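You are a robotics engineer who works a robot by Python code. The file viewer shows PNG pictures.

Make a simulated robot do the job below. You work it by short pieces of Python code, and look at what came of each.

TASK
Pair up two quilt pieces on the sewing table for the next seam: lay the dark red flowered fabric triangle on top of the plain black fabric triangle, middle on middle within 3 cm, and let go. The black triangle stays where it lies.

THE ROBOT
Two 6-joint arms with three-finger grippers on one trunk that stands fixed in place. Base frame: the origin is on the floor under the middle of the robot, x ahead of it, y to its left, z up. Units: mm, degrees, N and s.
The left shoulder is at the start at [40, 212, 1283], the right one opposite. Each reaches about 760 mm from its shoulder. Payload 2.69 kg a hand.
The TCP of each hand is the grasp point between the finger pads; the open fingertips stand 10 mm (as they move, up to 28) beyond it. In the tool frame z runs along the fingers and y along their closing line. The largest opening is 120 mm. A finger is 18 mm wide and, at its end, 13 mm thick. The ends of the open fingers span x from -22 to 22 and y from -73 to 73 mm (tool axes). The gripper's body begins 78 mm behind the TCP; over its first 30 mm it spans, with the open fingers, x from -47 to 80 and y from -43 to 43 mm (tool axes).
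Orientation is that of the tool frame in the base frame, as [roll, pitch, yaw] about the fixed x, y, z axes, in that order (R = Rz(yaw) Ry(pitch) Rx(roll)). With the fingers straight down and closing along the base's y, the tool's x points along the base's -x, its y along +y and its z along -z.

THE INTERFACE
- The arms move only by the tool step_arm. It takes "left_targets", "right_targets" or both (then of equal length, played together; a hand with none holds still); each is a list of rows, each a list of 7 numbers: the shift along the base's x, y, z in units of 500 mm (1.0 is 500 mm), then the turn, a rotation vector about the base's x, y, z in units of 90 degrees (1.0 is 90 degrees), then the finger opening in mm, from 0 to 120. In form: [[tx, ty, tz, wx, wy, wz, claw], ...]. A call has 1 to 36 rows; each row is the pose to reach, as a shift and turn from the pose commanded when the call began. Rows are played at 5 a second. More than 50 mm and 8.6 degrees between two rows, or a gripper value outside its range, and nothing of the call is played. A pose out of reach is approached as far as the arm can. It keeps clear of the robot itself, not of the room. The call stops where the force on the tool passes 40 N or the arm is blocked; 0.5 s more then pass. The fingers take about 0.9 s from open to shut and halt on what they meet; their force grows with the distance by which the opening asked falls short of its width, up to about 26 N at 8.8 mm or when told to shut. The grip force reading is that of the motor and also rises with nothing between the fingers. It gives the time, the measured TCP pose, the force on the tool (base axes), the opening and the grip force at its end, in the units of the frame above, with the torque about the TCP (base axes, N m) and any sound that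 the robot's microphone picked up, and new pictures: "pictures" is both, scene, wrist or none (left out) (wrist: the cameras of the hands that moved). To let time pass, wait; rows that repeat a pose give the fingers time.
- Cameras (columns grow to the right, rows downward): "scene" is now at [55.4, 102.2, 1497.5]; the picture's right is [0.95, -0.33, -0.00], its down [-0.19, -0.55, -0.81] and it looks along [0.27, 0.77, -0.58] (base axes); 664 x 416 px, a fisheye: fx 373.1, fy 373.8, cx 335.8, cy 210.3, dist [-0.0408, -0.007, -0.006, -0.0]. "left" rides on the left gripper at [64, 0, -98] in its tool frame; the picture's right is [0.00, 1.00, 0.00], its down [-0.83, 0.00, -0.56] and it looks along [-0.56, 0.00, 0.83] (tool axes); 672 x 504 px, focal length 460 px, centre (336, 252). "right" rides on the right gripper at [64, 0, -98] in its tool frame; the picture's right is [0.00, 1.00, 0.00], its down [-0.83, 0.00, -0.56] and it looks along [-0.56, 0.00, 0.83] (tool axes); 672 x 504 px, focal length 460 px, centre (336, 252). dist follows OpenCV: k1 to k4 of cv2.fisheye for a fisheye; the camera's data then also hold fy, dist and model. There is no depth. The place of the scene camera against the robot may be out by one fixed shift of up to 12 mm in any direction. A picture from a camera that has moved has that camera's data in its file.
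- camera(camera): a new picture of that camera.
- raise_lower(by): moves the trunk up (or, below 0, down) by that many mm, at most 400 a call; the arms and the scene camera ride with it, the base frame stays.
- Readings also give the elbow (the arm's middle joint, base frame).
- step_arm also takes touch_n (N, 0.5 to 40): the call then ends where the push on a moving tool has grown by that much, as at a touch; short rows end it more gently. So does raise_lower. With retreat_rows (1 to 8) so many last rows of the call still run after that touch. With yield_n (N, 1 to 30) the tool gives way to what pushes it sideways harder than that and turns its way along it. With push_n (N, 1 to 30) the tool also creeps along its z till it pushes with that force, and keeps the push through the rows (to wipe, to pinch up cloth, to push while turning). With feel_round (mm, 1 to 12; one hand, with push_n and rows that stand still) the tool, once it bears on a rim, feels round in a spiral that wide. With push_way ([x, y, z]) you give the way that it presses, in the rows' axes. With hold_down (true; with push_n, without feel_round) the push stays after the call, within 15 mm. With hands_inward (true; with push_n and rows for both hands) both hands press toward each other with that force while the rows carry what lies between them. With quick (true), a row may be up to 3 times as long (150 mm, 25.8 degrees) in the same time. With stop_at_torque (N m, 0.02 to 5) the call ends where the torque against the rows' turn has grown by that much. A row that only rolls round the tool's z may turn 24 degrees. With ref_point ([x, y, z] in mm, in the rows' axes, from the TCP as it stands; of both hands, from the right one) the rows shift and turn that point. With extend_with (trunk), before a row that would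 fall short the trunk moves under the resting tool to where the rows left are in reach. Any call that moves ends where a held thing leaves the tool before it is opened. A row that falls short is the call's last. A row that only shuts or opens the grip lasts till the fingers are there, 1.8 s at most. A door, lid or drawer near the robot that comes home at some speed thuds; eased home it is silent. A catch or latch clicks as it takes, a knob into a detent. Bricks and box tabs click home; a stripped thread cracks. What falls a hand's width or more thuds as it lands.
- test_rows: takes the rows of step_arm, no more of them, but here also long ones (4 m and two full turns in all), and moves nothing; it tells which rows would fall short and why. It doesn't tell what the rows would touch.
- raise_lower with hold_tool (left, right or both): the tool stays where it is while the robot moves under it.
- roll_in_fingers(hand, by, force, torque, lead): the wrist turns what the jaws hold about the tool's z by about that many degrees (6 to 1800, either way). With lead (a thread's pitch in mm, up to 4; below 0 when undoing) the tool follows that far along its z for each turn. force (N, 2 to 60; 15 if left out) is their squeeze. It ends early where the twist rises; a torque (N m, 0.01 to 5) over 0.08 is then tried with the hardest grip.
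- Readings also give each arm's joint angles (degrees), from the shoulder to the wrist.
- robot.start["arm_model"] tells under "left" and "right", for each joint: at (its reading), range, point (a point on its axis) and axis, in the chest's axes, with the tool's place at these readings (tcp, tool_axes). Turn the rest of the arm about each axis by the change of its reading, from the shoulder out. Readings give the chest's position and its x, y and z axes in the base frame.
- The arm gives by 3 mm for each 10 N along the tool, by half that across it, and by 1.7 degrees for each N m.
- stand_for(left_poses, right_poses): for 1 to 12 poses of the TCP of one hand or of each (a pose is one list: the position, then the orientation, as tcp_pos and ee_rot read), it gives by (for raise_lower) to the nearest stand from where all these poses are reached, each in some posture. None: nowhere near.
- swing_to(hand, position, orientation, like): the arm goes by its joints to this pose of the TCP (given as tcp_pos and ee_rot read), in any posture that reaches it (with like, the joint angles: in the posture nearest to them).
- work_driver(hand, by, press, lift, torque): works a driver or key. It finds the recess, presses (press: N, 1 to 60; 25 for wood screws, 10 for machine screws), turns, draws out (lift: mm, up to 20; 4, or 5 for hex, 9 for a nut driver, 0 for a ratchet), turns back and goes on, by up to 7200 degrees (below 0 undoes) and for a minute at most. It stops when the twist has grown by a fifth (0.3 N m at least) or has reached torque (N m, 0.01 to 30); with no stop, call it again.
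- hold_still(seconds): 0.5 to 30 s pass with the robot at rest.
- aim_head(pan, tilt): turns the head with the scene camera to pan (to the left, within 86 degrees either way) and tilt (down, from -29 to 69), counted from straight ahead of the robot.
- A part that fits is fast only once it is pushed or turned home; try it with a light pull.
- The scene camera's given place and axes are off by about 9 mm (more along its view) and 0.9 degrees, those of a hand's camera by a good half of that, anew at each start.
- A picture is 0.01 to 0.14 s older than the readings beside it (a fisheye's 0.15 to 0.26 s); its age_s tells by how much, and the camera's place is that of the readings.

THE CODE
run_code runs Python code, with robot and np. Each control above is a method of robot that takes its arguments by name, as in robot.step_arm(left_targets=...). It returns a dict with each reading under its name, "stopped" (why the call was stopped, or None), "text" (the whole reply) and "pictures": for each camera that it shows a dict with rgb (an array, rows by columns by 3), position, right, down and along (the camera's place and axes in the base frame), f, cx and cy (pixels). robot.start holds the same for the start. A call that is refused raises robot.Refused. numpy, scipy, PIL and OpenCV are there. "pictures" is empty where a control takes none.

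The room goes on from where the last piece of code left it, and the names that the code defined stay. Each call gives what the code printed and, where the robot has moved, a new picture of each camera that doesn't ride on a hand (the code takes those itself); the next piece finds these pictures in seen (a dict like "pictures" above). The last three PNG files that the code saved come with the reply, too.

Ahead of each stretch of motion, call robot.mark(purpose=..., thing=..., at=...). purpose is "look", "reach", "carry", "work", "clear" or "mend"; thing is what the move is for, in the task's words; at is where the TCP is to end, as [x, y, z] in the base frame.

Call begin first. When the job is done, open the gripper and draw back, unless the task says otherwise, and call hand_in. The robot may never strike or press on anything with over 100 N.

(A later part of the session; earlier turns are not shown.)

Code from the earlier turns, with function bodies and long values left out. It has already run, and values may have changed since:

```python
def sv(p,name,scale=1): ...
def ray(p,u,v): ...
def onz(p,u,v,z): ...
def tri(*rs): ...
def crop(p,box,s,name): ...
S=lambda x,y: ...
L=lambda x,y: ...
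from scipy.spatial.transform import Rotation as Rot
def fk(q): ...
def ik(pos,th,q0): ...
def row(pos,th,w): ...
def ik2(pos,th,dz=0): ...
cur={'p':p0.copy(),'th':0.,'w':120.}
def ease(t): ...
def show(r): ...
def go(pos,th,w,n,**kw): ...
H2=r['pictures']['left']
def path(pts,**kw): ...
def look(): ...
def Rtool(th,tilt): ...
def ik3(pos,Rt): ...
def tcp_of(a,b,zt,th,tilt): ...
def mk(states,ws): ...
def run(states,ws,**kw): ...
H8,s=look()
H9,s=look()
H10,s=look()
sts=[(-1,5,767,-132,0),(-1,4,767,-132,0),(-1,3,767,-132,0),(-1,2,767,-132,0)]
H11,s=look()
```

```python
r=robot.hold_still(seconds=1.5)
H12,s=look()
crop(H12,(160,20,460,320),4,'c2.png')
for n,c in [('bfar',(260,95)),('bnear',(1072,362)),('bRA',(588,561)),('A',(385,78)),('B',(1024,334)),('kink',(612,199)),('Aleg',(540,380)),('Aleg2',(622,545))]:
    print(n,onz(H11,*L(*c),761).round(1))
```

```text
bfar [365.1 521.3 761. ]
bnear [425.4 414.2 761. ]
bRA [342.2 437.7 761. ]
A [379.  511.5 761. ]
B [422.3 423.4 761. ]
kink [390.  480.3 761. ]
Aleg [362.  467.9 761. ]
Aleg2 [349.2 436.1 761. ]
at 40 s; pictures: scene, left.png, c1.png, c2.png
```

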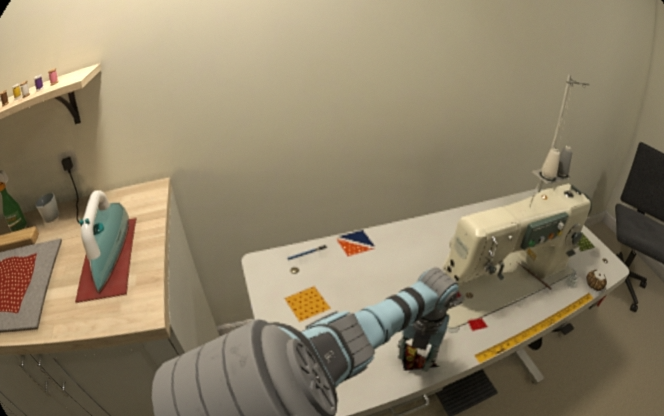

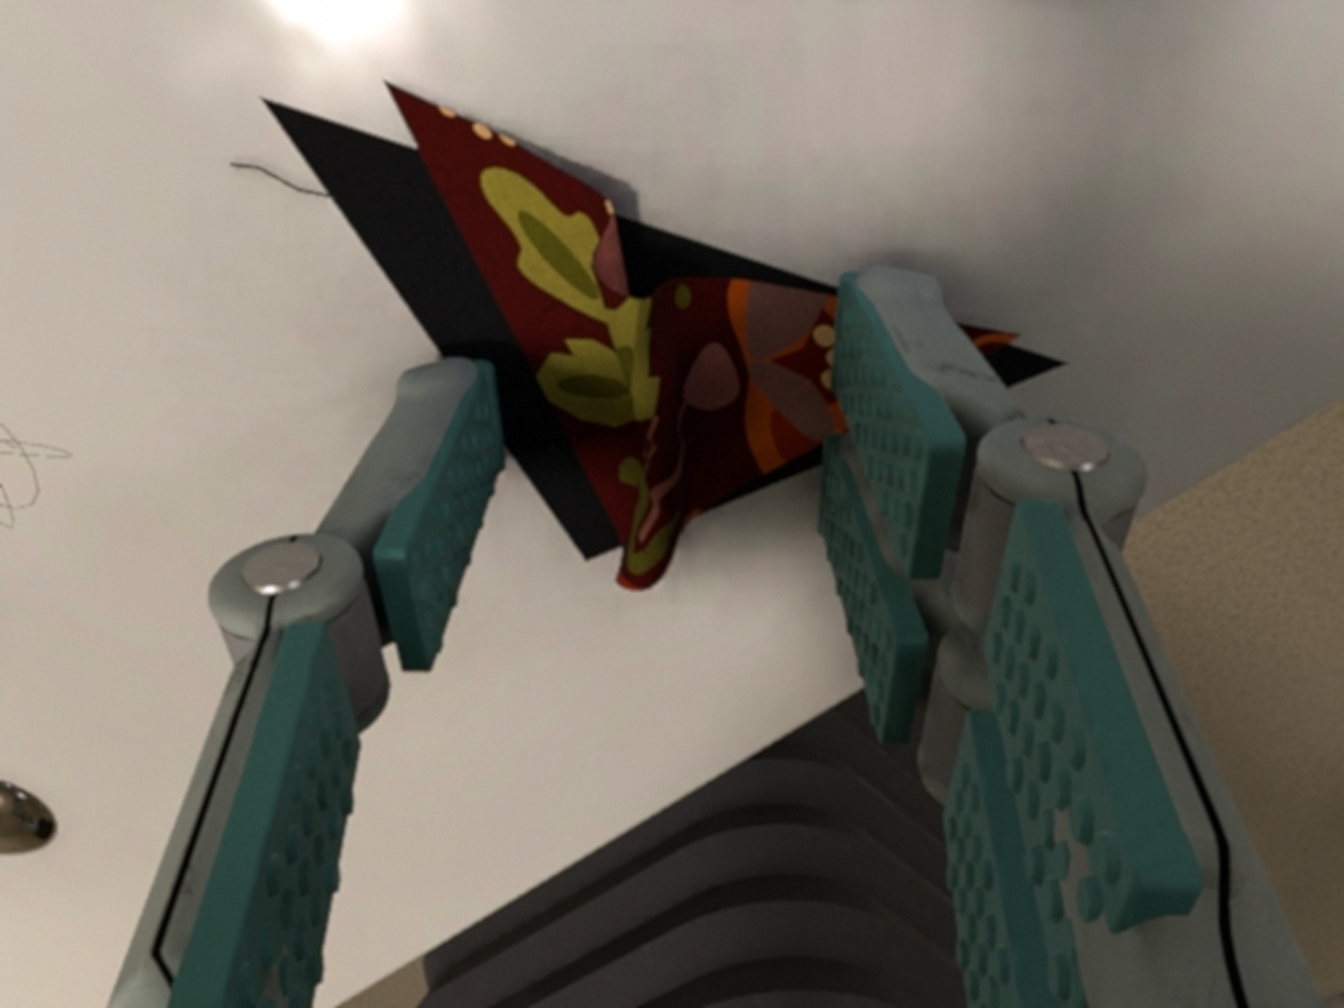

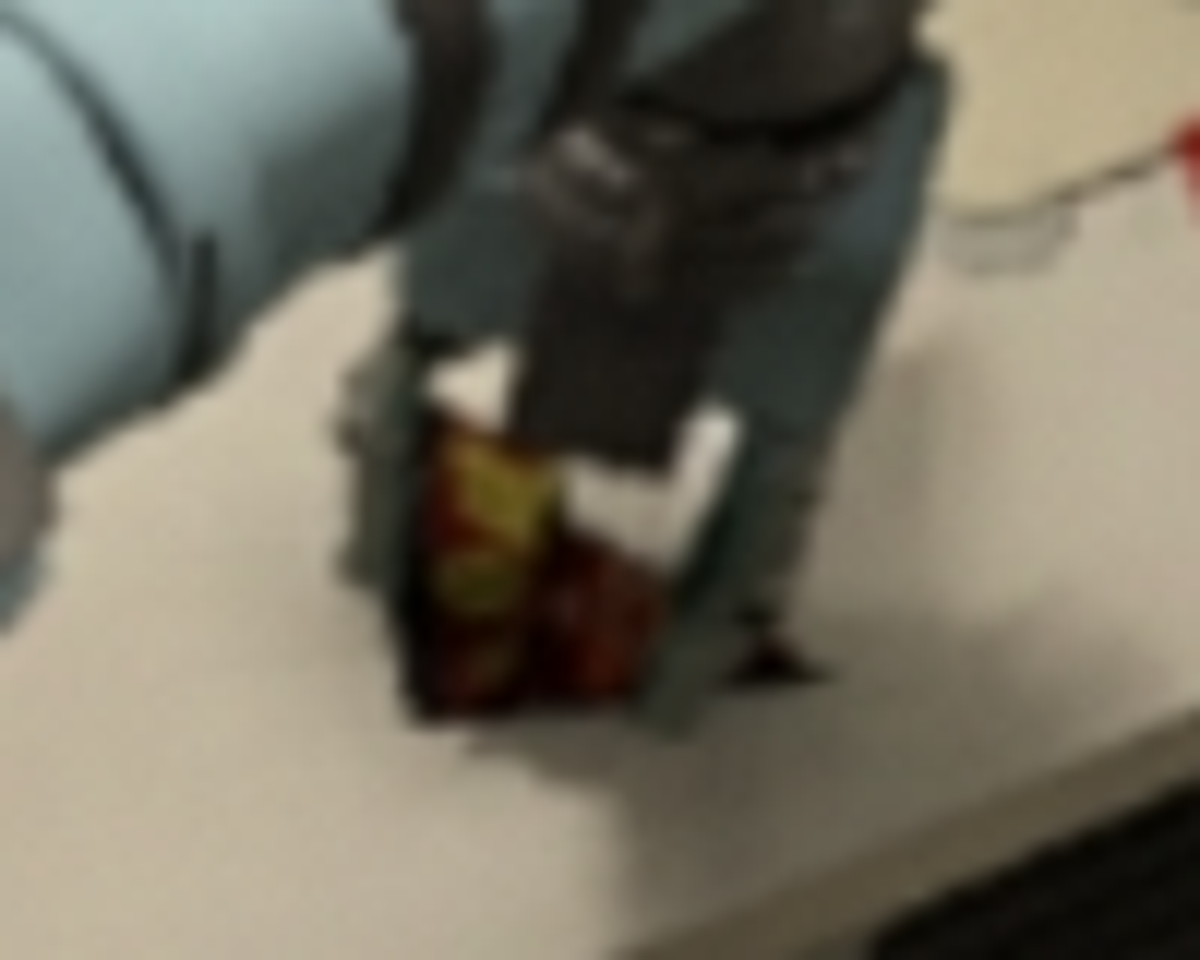

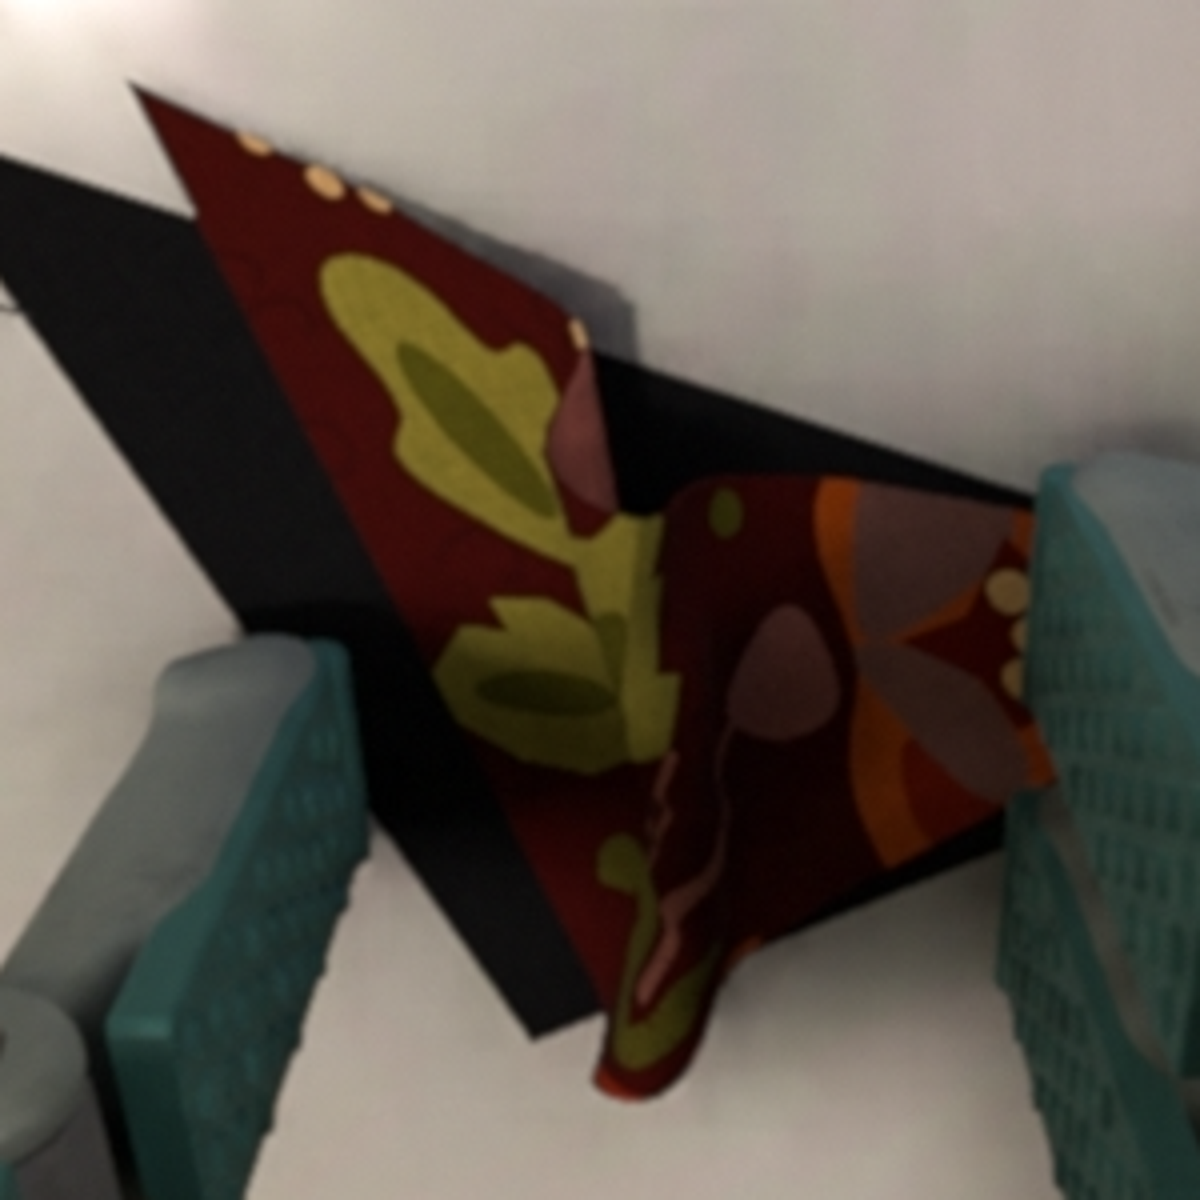

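```python
tcp=np.array([378.0,455.5,792.8]);Rc=Rtool(-132,0)
for n,c,nom in [('th a',(492,364),(9,-24.7)),('th b',(503,462),(-9,-24.7)),('f1 a',(840,275),(22,24.7)),('f1 b',(833,392),(4,24.7)),('f2 a',(826,440),(-4,24.7)),('f2 b',(818,528),(-22,24.7))]:
    X=onz(H11,*L(*c),792.8-27.3);print(n,((X-tcp)@Rc)[:2].round(1),nom)
bf=onz(H11,*L(260,95),760);bn=onz(H11,*L(1072,362),760)
dd=(bn-bf)/np.linalg.norm(bn-bf);mm=np.array([-dd[1],dd[0],0]);print(dd,mm,np.linalg.norm(bn-bf))
st=lambda X:np.array([(X-bf)@dd,(X-bf)@mm]).round(1)
print('A',st(onz(H11,*L(385,78),760)),'B',st(onz(H11,*L(1024,334),760)),'Bhyp',st(onz(H11,*L(835,294),761)))
for th in (-142,-145,-148):
    R=Rtool(th,.7)
    for s0,w,z in ((29,60,786),(5,84,782)):
        p=bf+s0*dd+10.5*mm+[2.7,1.6,0]+R[:,1]*w/2;p[2]=z
        print(th,p.round(1),ik3(p,R)[:2],ik3(p+[0,0,60],R)[:2])
```

```text
th a [  3.4 -26.5] (9, -24.7)
th b [-13.7 -26.6] (-9, -24.7)
f1 a [16.9 24.5] (22, 24.7)
f1 b [-1.6 25.2] (4, 24.7)
f2 a [-10.   24.9] (-4, 24.7)
f2 b [-27.1  25. ] (-22, 24.7)
[ 0.49088708 -0.8712232   0.        ] [0.8712232  0.49088708 0.        ] 123.81674827812282
A [15.5  7.3] B [114.2   1.8] Bhyp [83.7 -1.1]
-142 [409.2 479.3 786. ] (array([  43.,   31.,    0.,   20.,   25.,  -69., -173.]), np.float64(0.0)) (array([  32.,   35.,   -0.,   51.,   30.,  -88., -164.]), np.float64(0.0))
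-142 [404.8 490.8 782. ] (array([  46.,   32.,   -0.,   12.,   25.,  -64., -177.]), np.float64(1.78)) (array([  33.,   36.,   -0.,   47.,   31.,  -87., -166.]), np.float64(0.0))
-145 [408.  478.4 786. ] (array([  41.,   31.,   -0.,   23.,   25.,  -70., -175.]), np.float64(0.0)) (array([  32.,   35.,   -0.,   52.,   30.,  -89., -166.]), np.float64(0.0))
-145 [403.1 489.4 782. ] (array([  46.,   32.,    0.,   12.,   25.,  -64., -180.]), np.float64(0.93)) (array([  32.,   36.,   -0.,   49.,   31.,  -87., -168.]), np.float64(0.0))
-148 [406.7 477.5 786. ] (array([  39.,   31.,   -0.,   26.,   26.,  -71., -178.]), np.float64(0.0)) (array([  31.,   36.,   -0.,   52.,   30.,  -89., -169.]), np.float64(0.0))
-148 [401.2 488.2 782. ] (array([  46.,   32.,    0.,   12.,   25.,  -64., -183.]), np.float64(0.09)) (array([  31.,   37.,   -0.,   50.,   31.,  -87., -171.]), np.float64(0.0))
at 40 s; pictures: none, as the robot has not moved
```

```python
def Rt3(th,tilt,pitch): return Rtool(th,tilt)@Rot.from_euler('y',pitch,degrees=True).as_matrix()
bias=np.array([4.1,3.3,0])
def pose_thumb(s0,t0,w,z,R):
    # inner corner (tool x=-9, y=-w/2) of the single finger over (s0,t0)
    p=bf+s0*dd+t0*mm+bias-R@np.array([-9,-w/2,26.]);p[2]=z;return p
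def runP(PRW,test=True,**kw):
    rows=[list((p-cur['p'])/500)+list(np.degrees(Rot.from_matrix(R@cur['R'].T).as_rotvec())/90)+[w] for p,R,w in PRW]
    t=robot.test_rows(left_targets=rows)['text'];print(t)
    if 'every row is in reach' not in t: raise Exception('reach')
    r=robot.step_arm(left_targets=rows,**kw);show(r)
    cur.update(p=PRW[-1][0].copy(),R=PRW[-1][1],w=PRW[-1][2]);return r
Rs=Rt3(-147,.9,1.5);print(Rs.round(3))
ph=pose_thumb(29,2,60,800,Rs);print(ph)
p_=cur['p'].copy()
PRW=[(p_+(ph-p_)*ease(i/6)+[0,0,10*np.sin(np.pi*i/6)],Rt3(-132-5*ease(i/6),.9*i/6,1.5*i/6),50 if i<3 else 55 if i<4 else 60) for i in range(1,7)]
robot.mark(purpose='reach',thing='dark red flowered fabric triangle',at=[ph[0],ph[1],787])
r=runP(PRW)
r=robot.raise_lower(by=-100,hold_tool='left');print(r['text'])
H13,s=look()
```

```text
[[ 0.838  0.545  0.031]
 [ 0.545 -0.839  0.001]
 [ 0.026  0.016 -1.   ]]
[407.85567382 480.18499658 800.        ]
every row is in reach
{'stopped': None, 'clock': 41.4, 'left_tcp_pos': [408.1, 480.5, 801.1], 'left_ee_rot': [179.1, -1.4, 43.2], 'left_wrist_force': [-0.1, -0.2, 0.9], 'left_wrist_torque': [-0.01, -0.01, -0.01], 'left_width': 60.2, 'left_grip_force': 0.0, 'left_joint angles': [33.6, 32.4, 0.0, 39.1, 27.5, -77.1, -162.0], 'left_elbow': [200.8, 369.4, 1094.5], "left joints allow a turn about the tool's z of": [10.0, -330.0], 'chest position': [0.2, 0.2, 1283.3]}
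clock: 43.5
left_tcp_pos: [408.5, 481.0, 801.7]
left_ee_rot: [179.2, -1.5, 43.2]
left_wrist_force: [0.0, 0.2, -0.6]
left_wrist_torque: [0.01, 0.01, 0.03]
left_width: 60.2
left_grip_force: 0.0
left_joint angles: [29.8, 39.9, 0.0, 66.0, 34.5, -98.8, -152.2]
left_elbow: [174.9, 397.8, 1000.7]
right_tcp_pos: [456.0, -211.5, 810.7]
right_ee_rot: [180.0, 0.0, -180.0]
right_wrist_force: [-0.1, 0.0, 0.2]
right_wrist_torque: [0.01, 0.04, 0.02]
right_width: 119.8
right_grip_force: 0.1
right_joint angles: [33.9, 0.0, 0.0, 81.4, 0.0, -115.3, 0.0]
right_elbow: [226.8, -211.5, 953.5]
trunk travel left (down, up): [-310.0, 187.0]
chest position: [0.4, -0.0, 1181.8]
chest axes: [[1.0, 0.0, -0.0002], [0.0, 1.0, -0.0002], [0.0002, 0.0002, 1.0]]
head pan, tilt: [71.0, 35.6]
at 43 s; pictures: scene, left.png, c1.png
```

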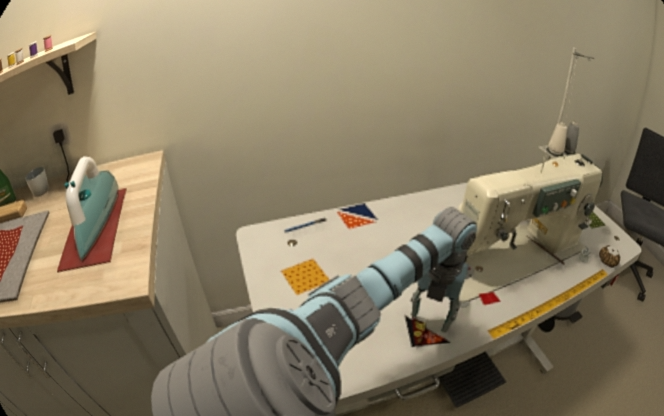

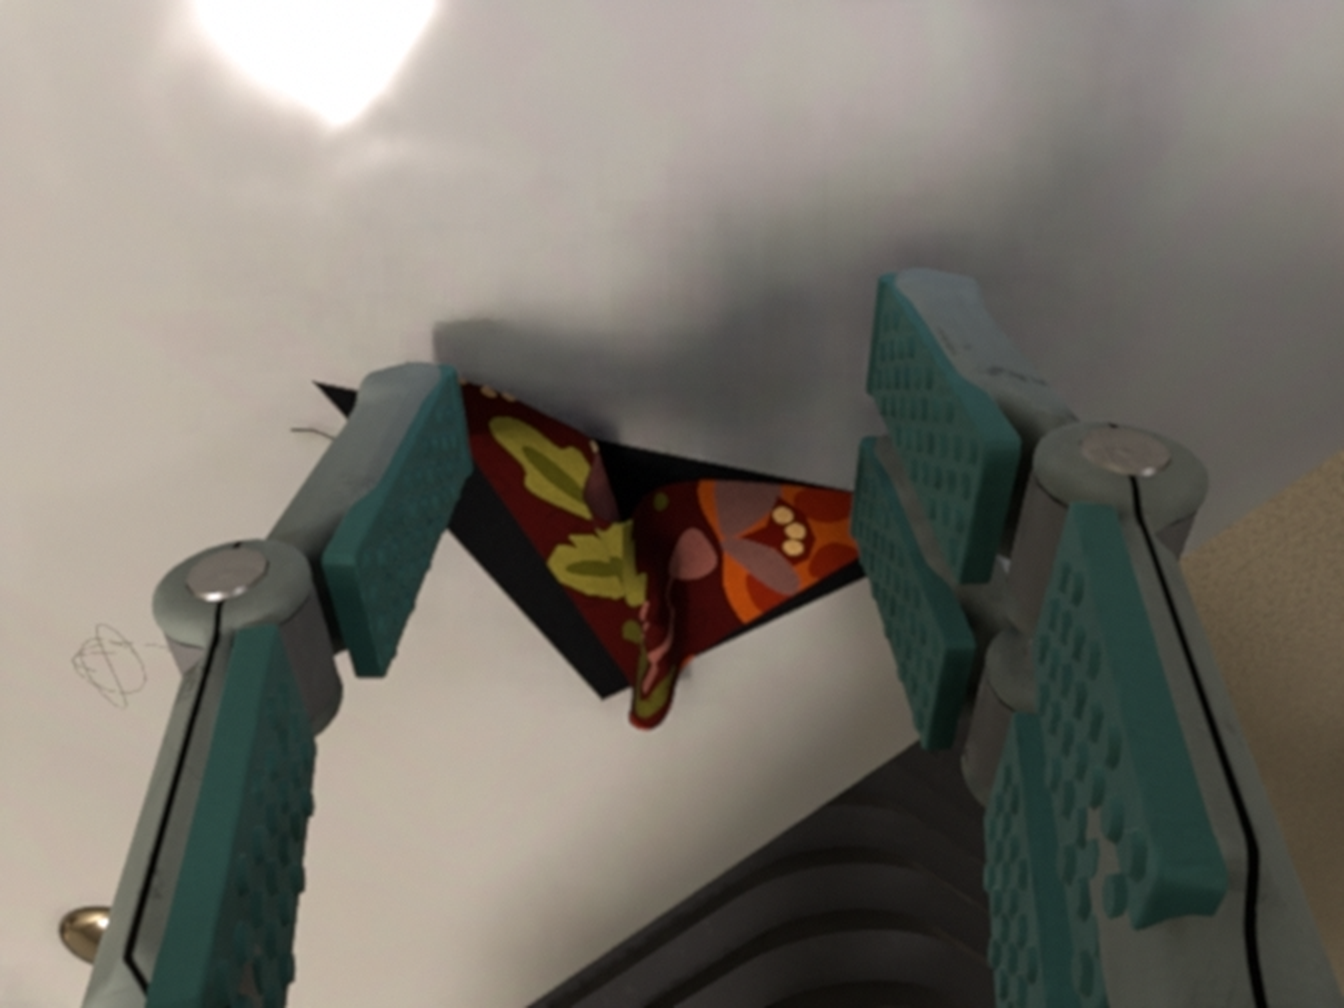

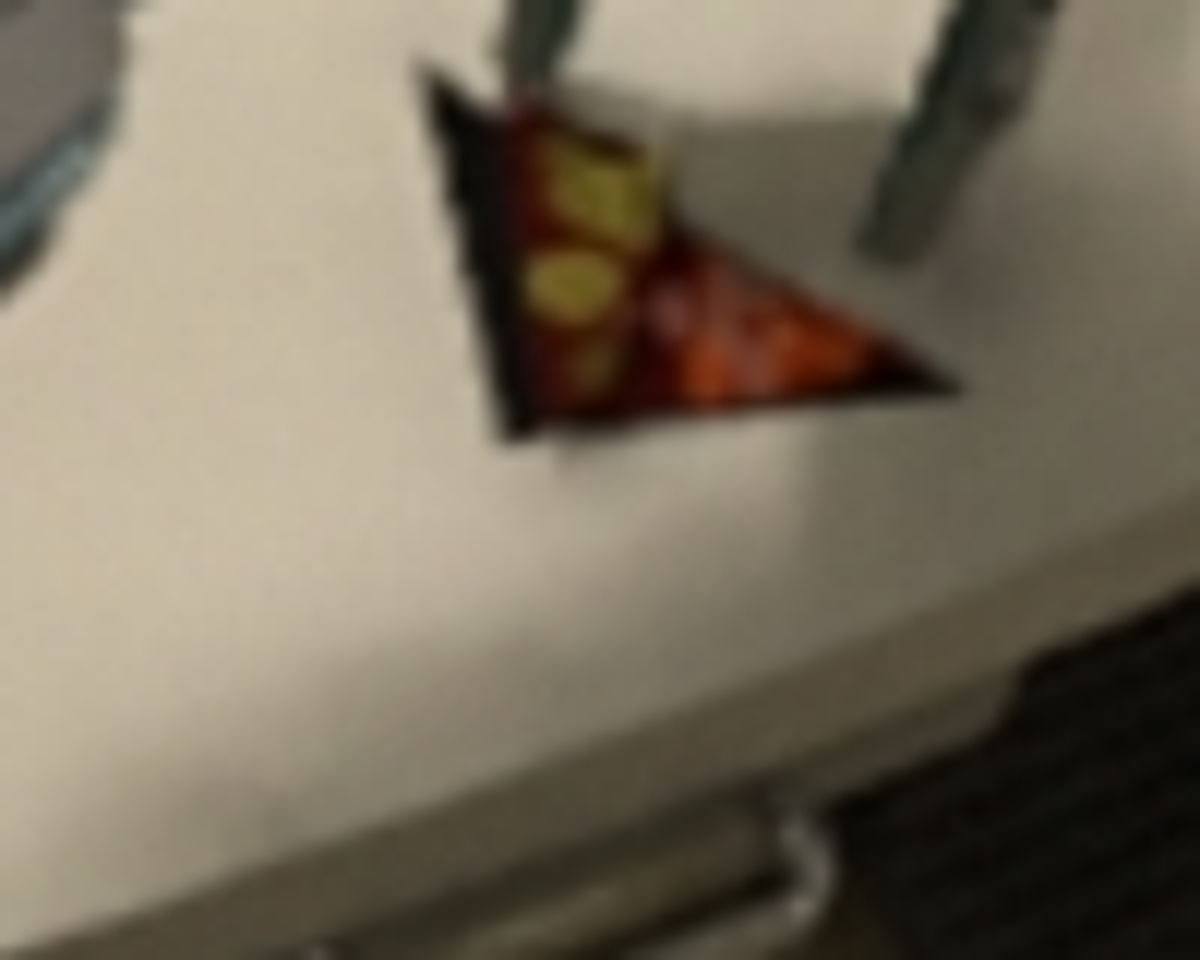

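```python
p_=cur['p'].copy();pg=ph+[0,0,-11]
PRW=[(p_+(pg-p_)*ease(i/3),Rt3(-137-10*ease(i/3),.9,1.5),60) for i in range(1,4)]
r=runP(PRW)
H14=robot.camera(camera='left')['pictures']['left'];sv(H14,'left.png',2)
s=robot.camera(camera='scene')['pictures']['scene'];crop(s,(390,295,470,360),14,'c1.png')
crop(H14,(120,150,330,290),6,'c2.png')
```

```text
every row is in reach
{'stopped': None, 'clock': 44.4, 'left_tcp_pos': [409.2, 479.6, 790.1], 'left_ee_rot': [179.1, -1.3, 33.1], 'left_wrist_force': [0.2, 0.6, -0.7], 'left_wrist_torque': [0.02, 0.01, 0.0], 'left_width': 60.2, 'left_grip_force': 0.0, 'left_joint angles': [29.8, 39.1, 0.0, 63.7, 34.1, -97.0, -163.3], 'left_elbow': [175.8, 398.1, 998.5], "left joints allow a turn about the tool's z of": [0.0, -330.0], 'chest position': [0.4, -0.0, 1181.9]}
at 44 s; pictures: scene, left.png, c1.png, c2.png
```

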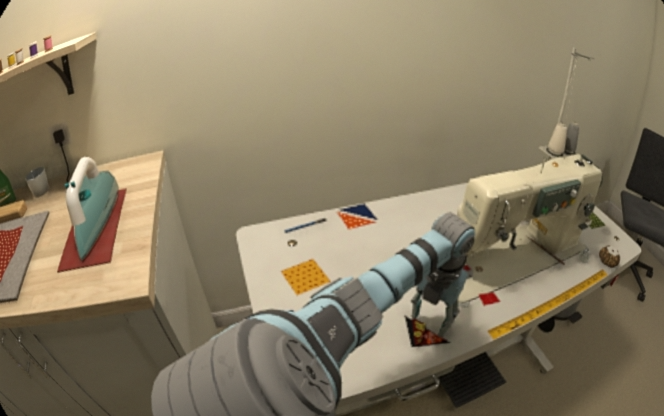

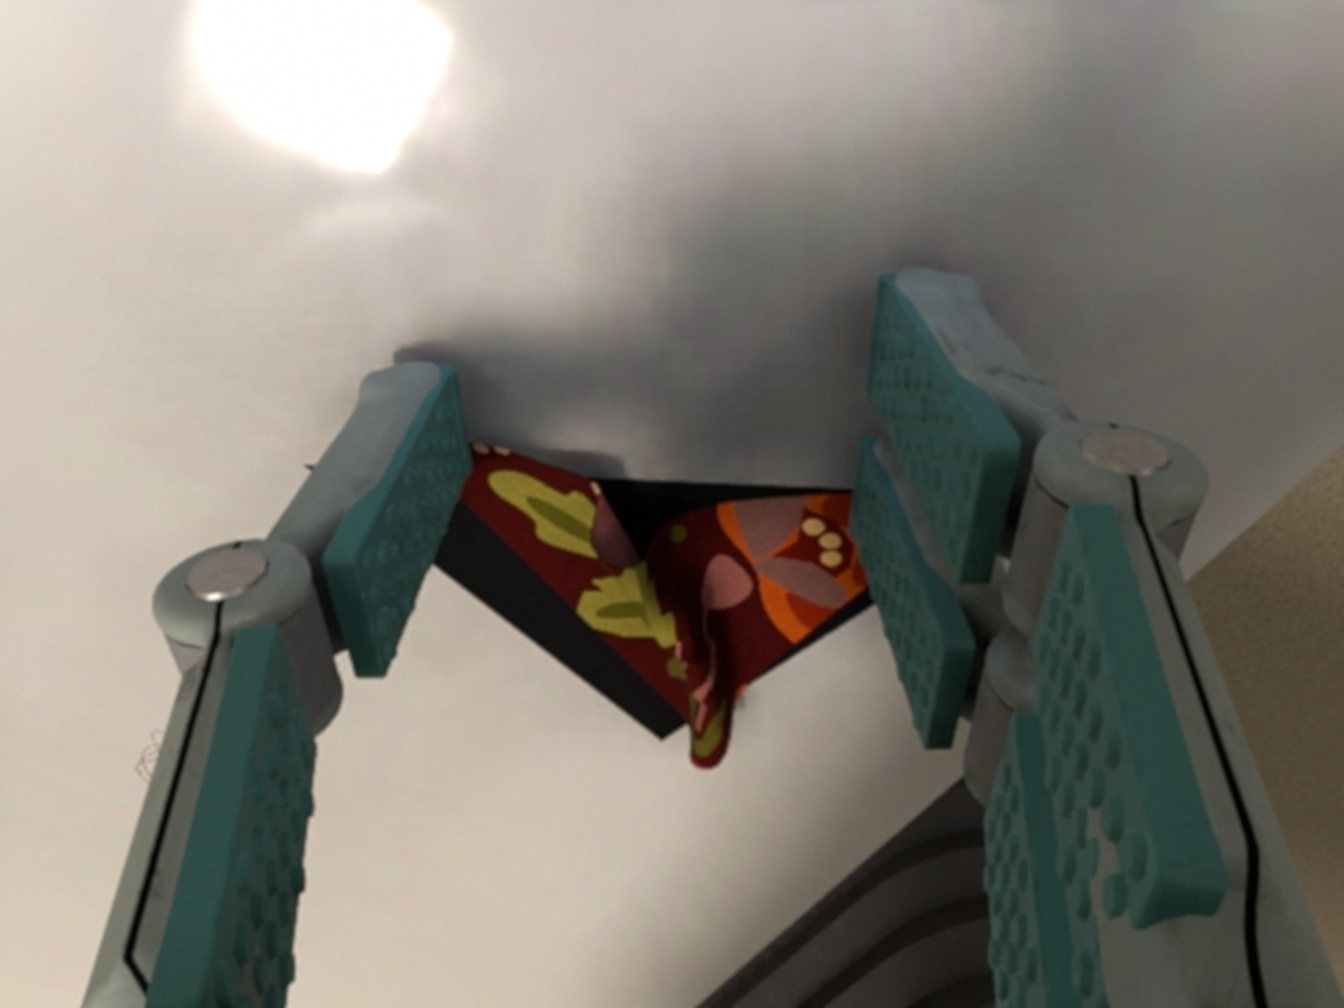

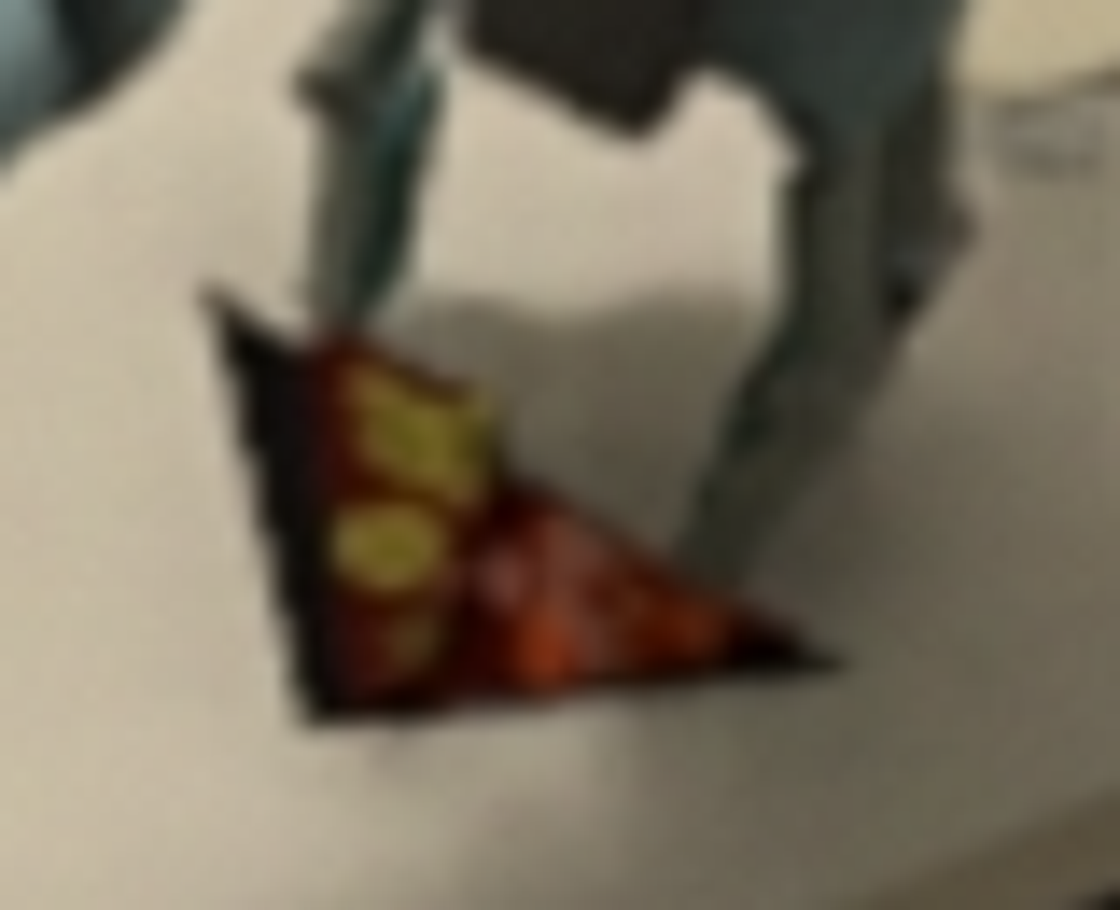

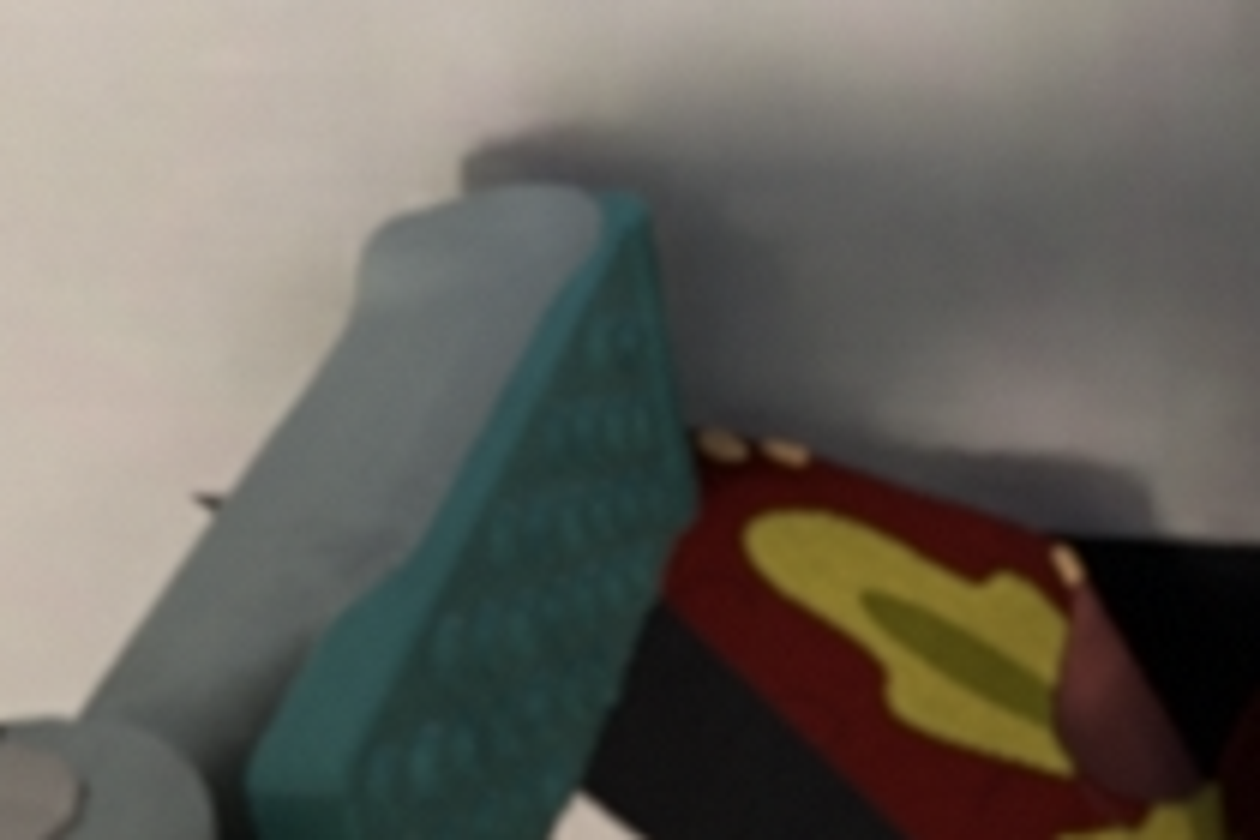

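```python
robot.mark(purpose='work',thing='dark red flowered fabric triangle',at=[402,490,783])
dv=-0.8*mm+0.8*dd
r=robot.step_arm(left_targets=[list(dv/500)+[0,0,0,60]]*4,push_n=6,hold_down=True);show(r)
print('torque tool',np.array(r['left_wrist_torque'])@Rs)
H15=robot.camera(camera='left')['pictures']['left'];sv(H15,'left.png',2)
```

```text
{'stopped': None, 'clock': 45.4, 'left_tcp_pos': [408.2, 477.9, 789.1], 'left_ee_rot': [179.4, -1.4, 33.2], 'left_wrist_force': [-1.1, 0.3, 8.5], 'left_mean force': [-0.21, 0.25, 4.02], 'left_still pressing with': 6, 'left_wrist_torque': [0.02, 0.13, -0.02], 'left_width': 60.6, 'left_grip_force': 1.0, 'left_joint angles': [29.8, 38.7, 0.0, 63.4, 33.5, -96.6, -163.3], 'left_elbow': [178.5, 395.2, 999.1], "left joints allow a turn about the tool's z of": [0.0, -330.0], 'chest position': [-0.1, -1.1, 1182.9]}
torque tool [ 0.08706335 -0.09843643  0.02074227]
at 45 s; pictures: scene, left.png
```

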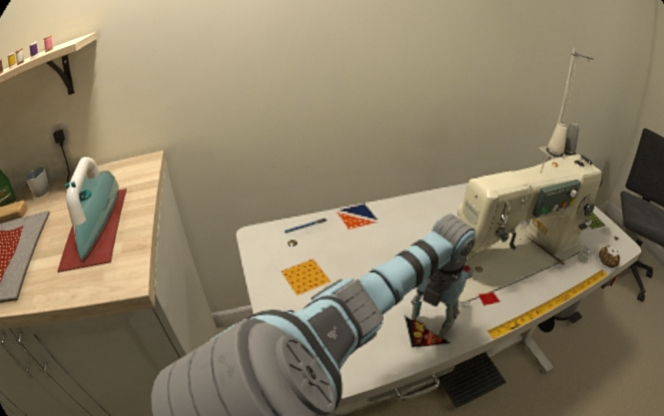

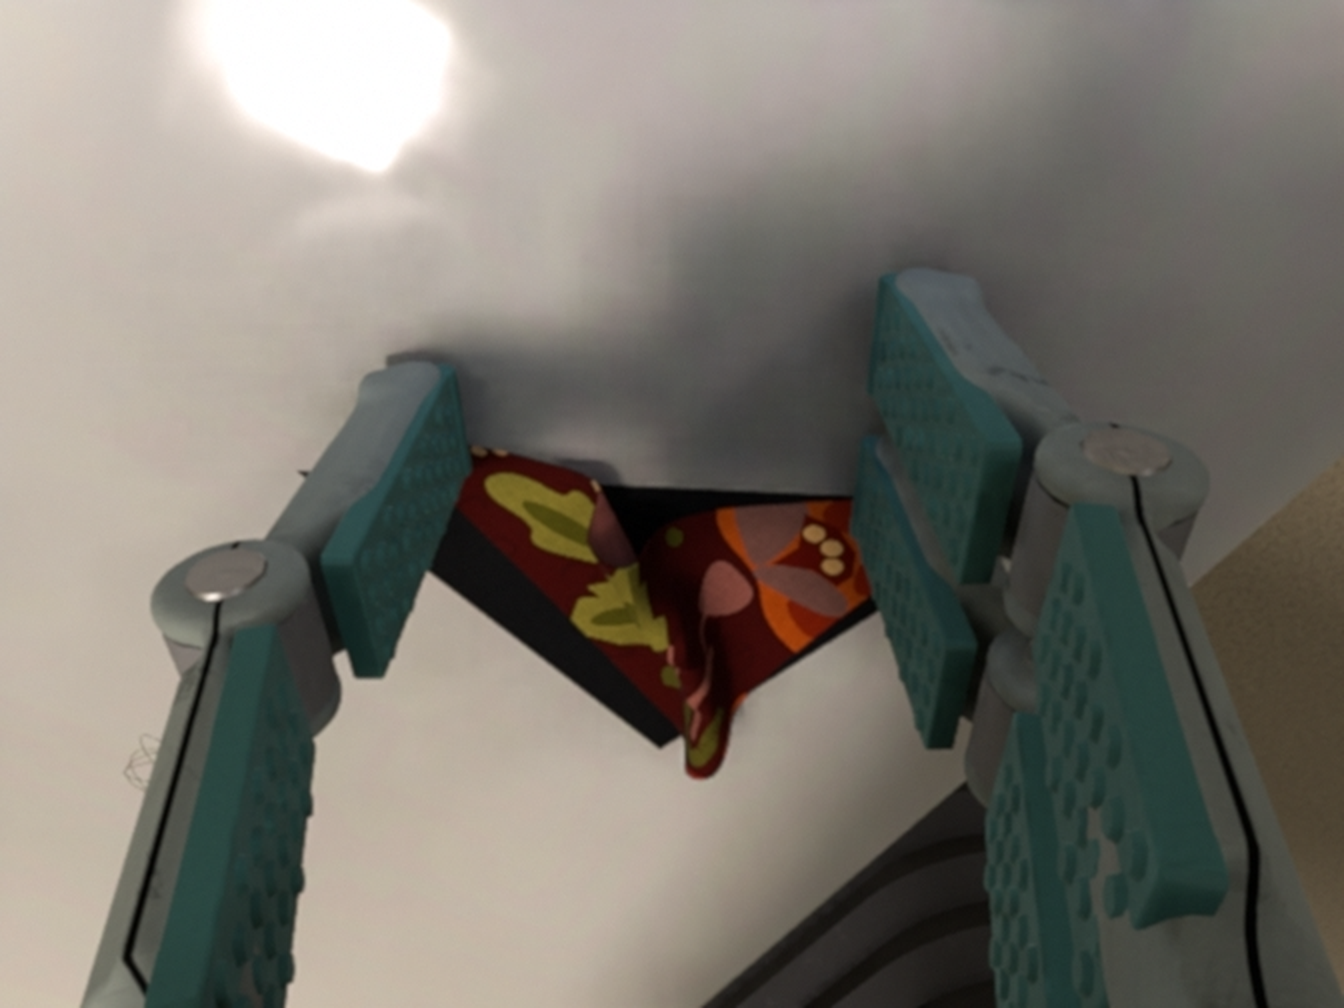

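```python
yh=Rs[:,1]*[1,1,0];xh=Rs[:,0]*[1,1,0]
rows=[list((-2*i*yh+1.3*i/6*xh+[0,0,-0.3*i])/500)+[0,0,-1.5*i/6/90,60+4*i] for i in range(1,7)]
r=robot.step_arm(left_targets=rows,push_n=6);show(r)
print('torque tool',np.array(r['left_wrist_torque'])@Rs)
H16=robot.camera(camera='left')['pictures']['left'];sv(H16,'left.png',2)
s=robot.camera(camera='scene')['pictures']['scene'];crop(s,(390,295,470,360),14,'c1.png')
```

```text
{'stopped': None, 'clock': 47.1, 'left_tcp_pos': [403.4, 489.4, 784.1], 'left_ee_rot': [179.4, -1.4, 31.6], 'left_wrist_force': [0.2, 0.2, 2.8], 'left_wrist_torque': [0.12, 0.09, -0.01], 'left_width': 84.4, 'left_grip_force': 0.6, 'left_joint angles': [29.1, 40.0, 0.0, 62.0, 34.7, -95.1, -166.1], 'left_elbow': [172.8, 398.8, 1000.5], "left joints allow a turn about the tool's z of": [0.0, -330.0], 'chest position': [0.3, -0.8, 1182.8]}
torque tool [ 0.14934912 -0.01027949  0.01375397]
at 47 s; pictures: scene, left.png, c1.png
```

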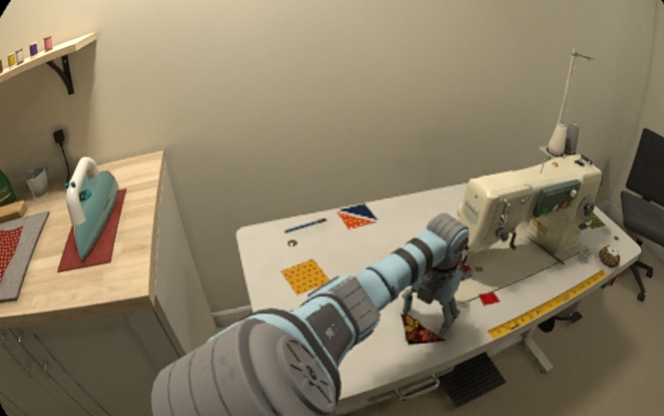

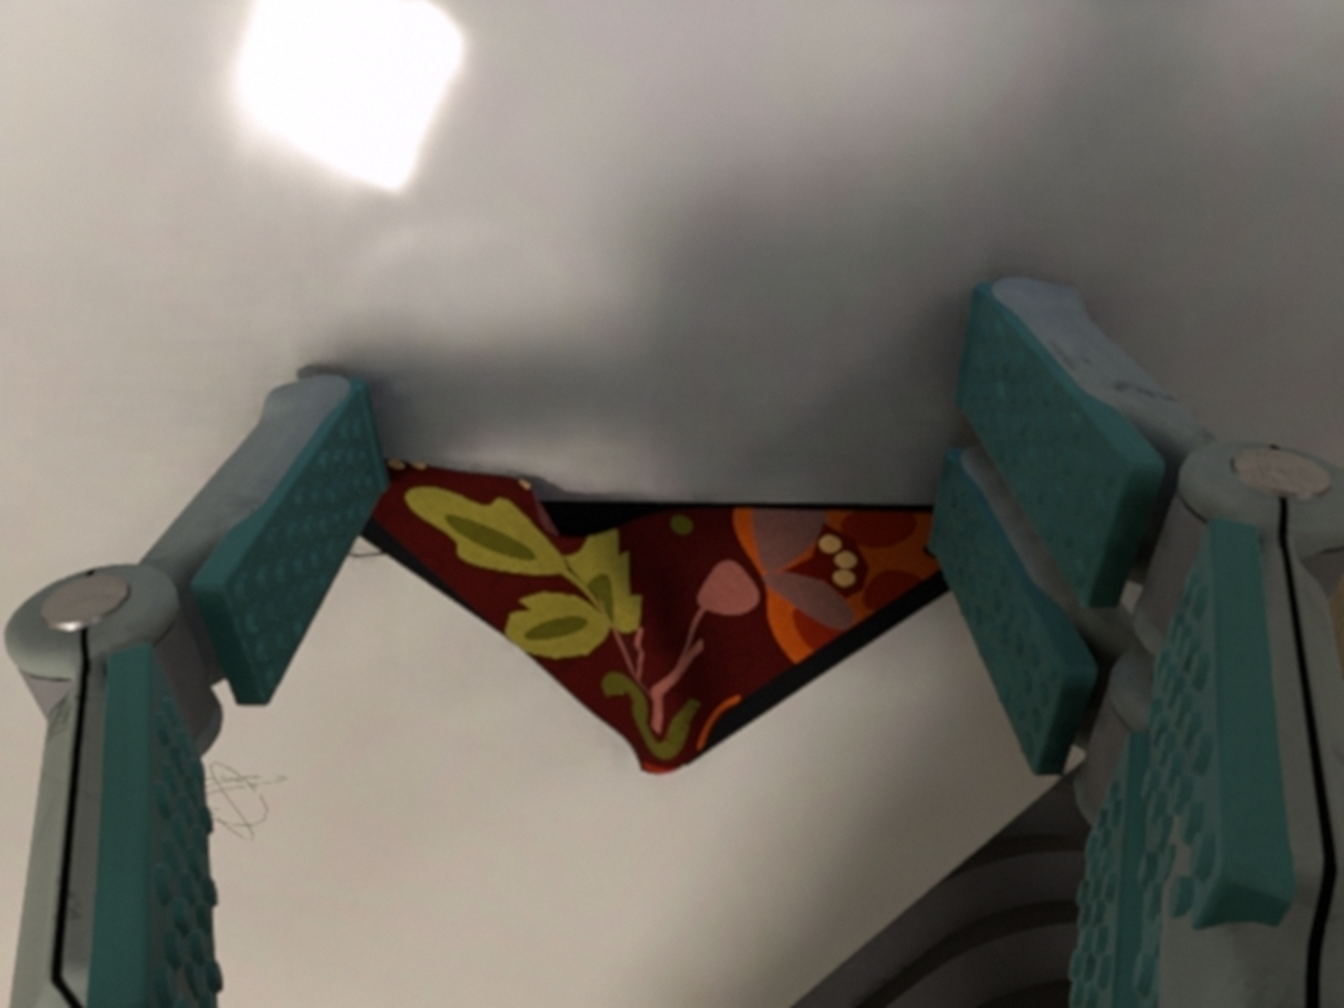

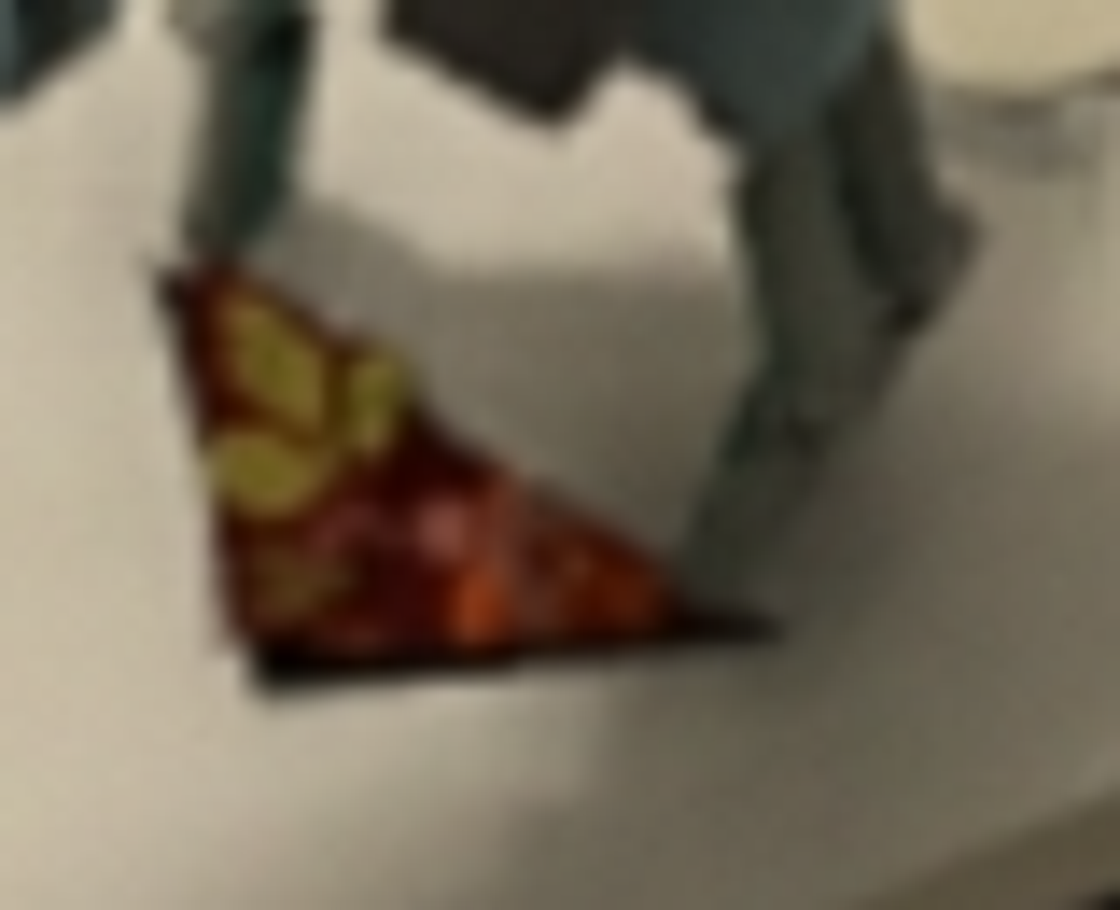

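```python
robot.mark(purpose='mend',thing='dark red flowered fabric triangle',at=[406,485,782])
rv=0.7*xh/90
r=robot.step_arm(left_targets=[[0,0,0]+list(rv)+[84]]*2,push_n=8,hold_down=True);show(r)
print('torque tool',np.array(r['left_wrist_torque'])@Rs)
H17=robot.camera(camera='left')['pictures']['left'];sv(H17,'left.png',2)
print(onz(s,390+845/14-.5,295+662/14-.5,760),onz(s,390+788/14-.5,295+630/14-.5,760))
print(onz(s,390+305/14-.5,295+728/14-.5,760),onz(s,390+255/14-.5,295+698/14-.5,760))
# distance between two print marks, flat at the start and now
print(np.linalg.norm(onz(H2,*L(382,183),762)-onz(H2,*L(912,308),762)),np.linalg.norm(onz(H16,*L(397,465),763)-onz(H16,*L(830,544),763)))
```

```text
{'stopped': None, 'clock': 47.7, 'left_tcp_pos': [403.3, 489.6, 783.8], 'left_ee_rot': [179.7, -1.5, 31.5], 'left_wrist_force': [-0.7, -0.8, 6.7], 'left_still pressing with': 8, 'left_wrist_torque': [-0.1, 0.05, -0.01], 'left_width': 84.9, 'left_grip_force': 0.6, 'left_joint angles': [29.3, 39.9, 0.0, 61.6, 34.3, -95.0, -166.3], 'left_elbow': [173.2, 400.7, 998.2], "left joints allow a turn about the tool's z of": [0.0, -330.0], 'chest position': [-0.2, -1.4, 1182.9]}
torque tool [-0.0568378  -0.09654261  0.00699918]
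[416.63214601 421.37221205 760.        ] [411.47850124 430.30724038 760.        ]
[335.43148927 443.96867989 760.        ] [330.95605281 451.72810918 760.        ]
78.84362087971729 69.01732284046378
at 48 s; pictures: scene, left.png
```

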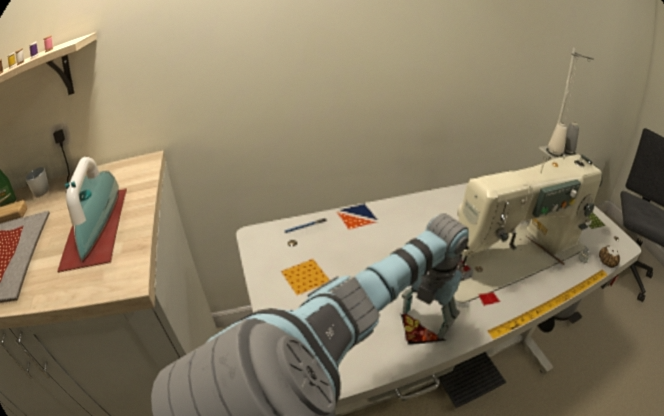

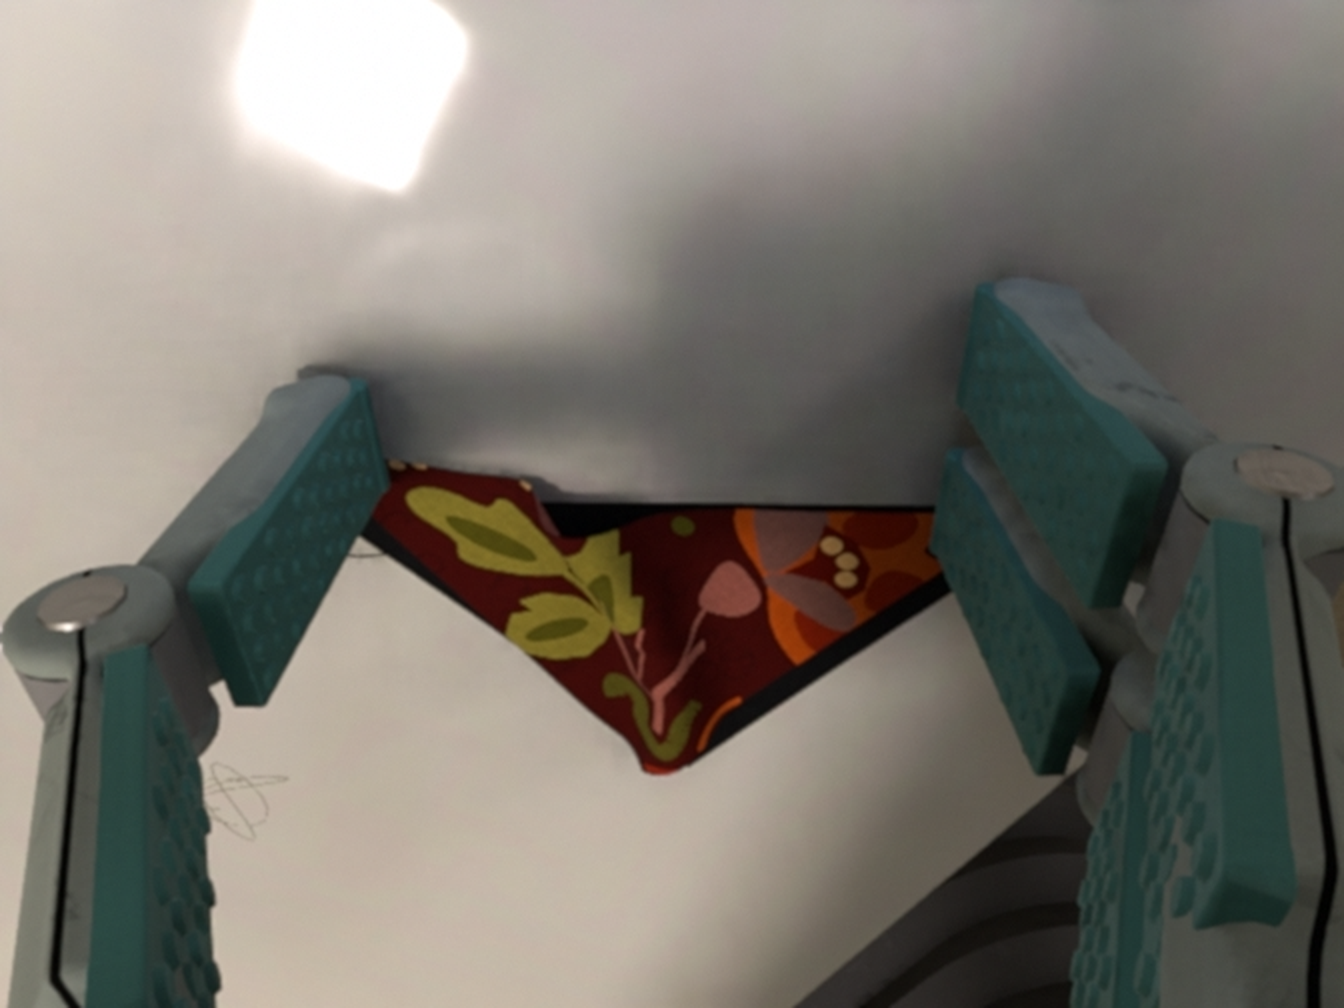

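```python
rows=[list((1.85*i*yh+[0,0,-0.85*i])/500)+[0,0,0,84+3.7*i] for i in range(1,4)]
r=robot.step_arm(left_targets=rows,push_n=8);show(r)
print('torque tool',np.array(r['left_wrist_torque'])@Rs)
H18=robot.camera(camera='left')['pictures']['left'];sv(H18,'left.png',2)
s=robot.camera(camera='scene')['pictures']['scene'];crop(s,(390,295,470,360),14,'c1.png')
```

```text
{'stopped': None, 'clock': 49.0, 'left_tcp_pos': [406.3, 484.1, 782.2], 'left_ee_rot': [179.8, -1.2, 31.5], 'left_wrist_force': [1.2, -0.1, 8.8], 'left_wrist_torque': [-0.01, 0.08, 0.0], 'left_width': 92.8, 'left_grip_force': 2.7, 'left_joint angles': [30.1, 38.7, 0.0, 61.0, 33.0, -95.2, -166.4], 'left_elbow': [179.9, 395.2, 1000.7], "left joints allow a turn about the tool's z of": [0.0, -330.0], 'chest position': [-0.3, -1.4, 1182.9]}
torque tool [ 0.03520219 -0.07253109 -0.000218  ]
at 49 s; pictures: scene, left.png, c1.png
```

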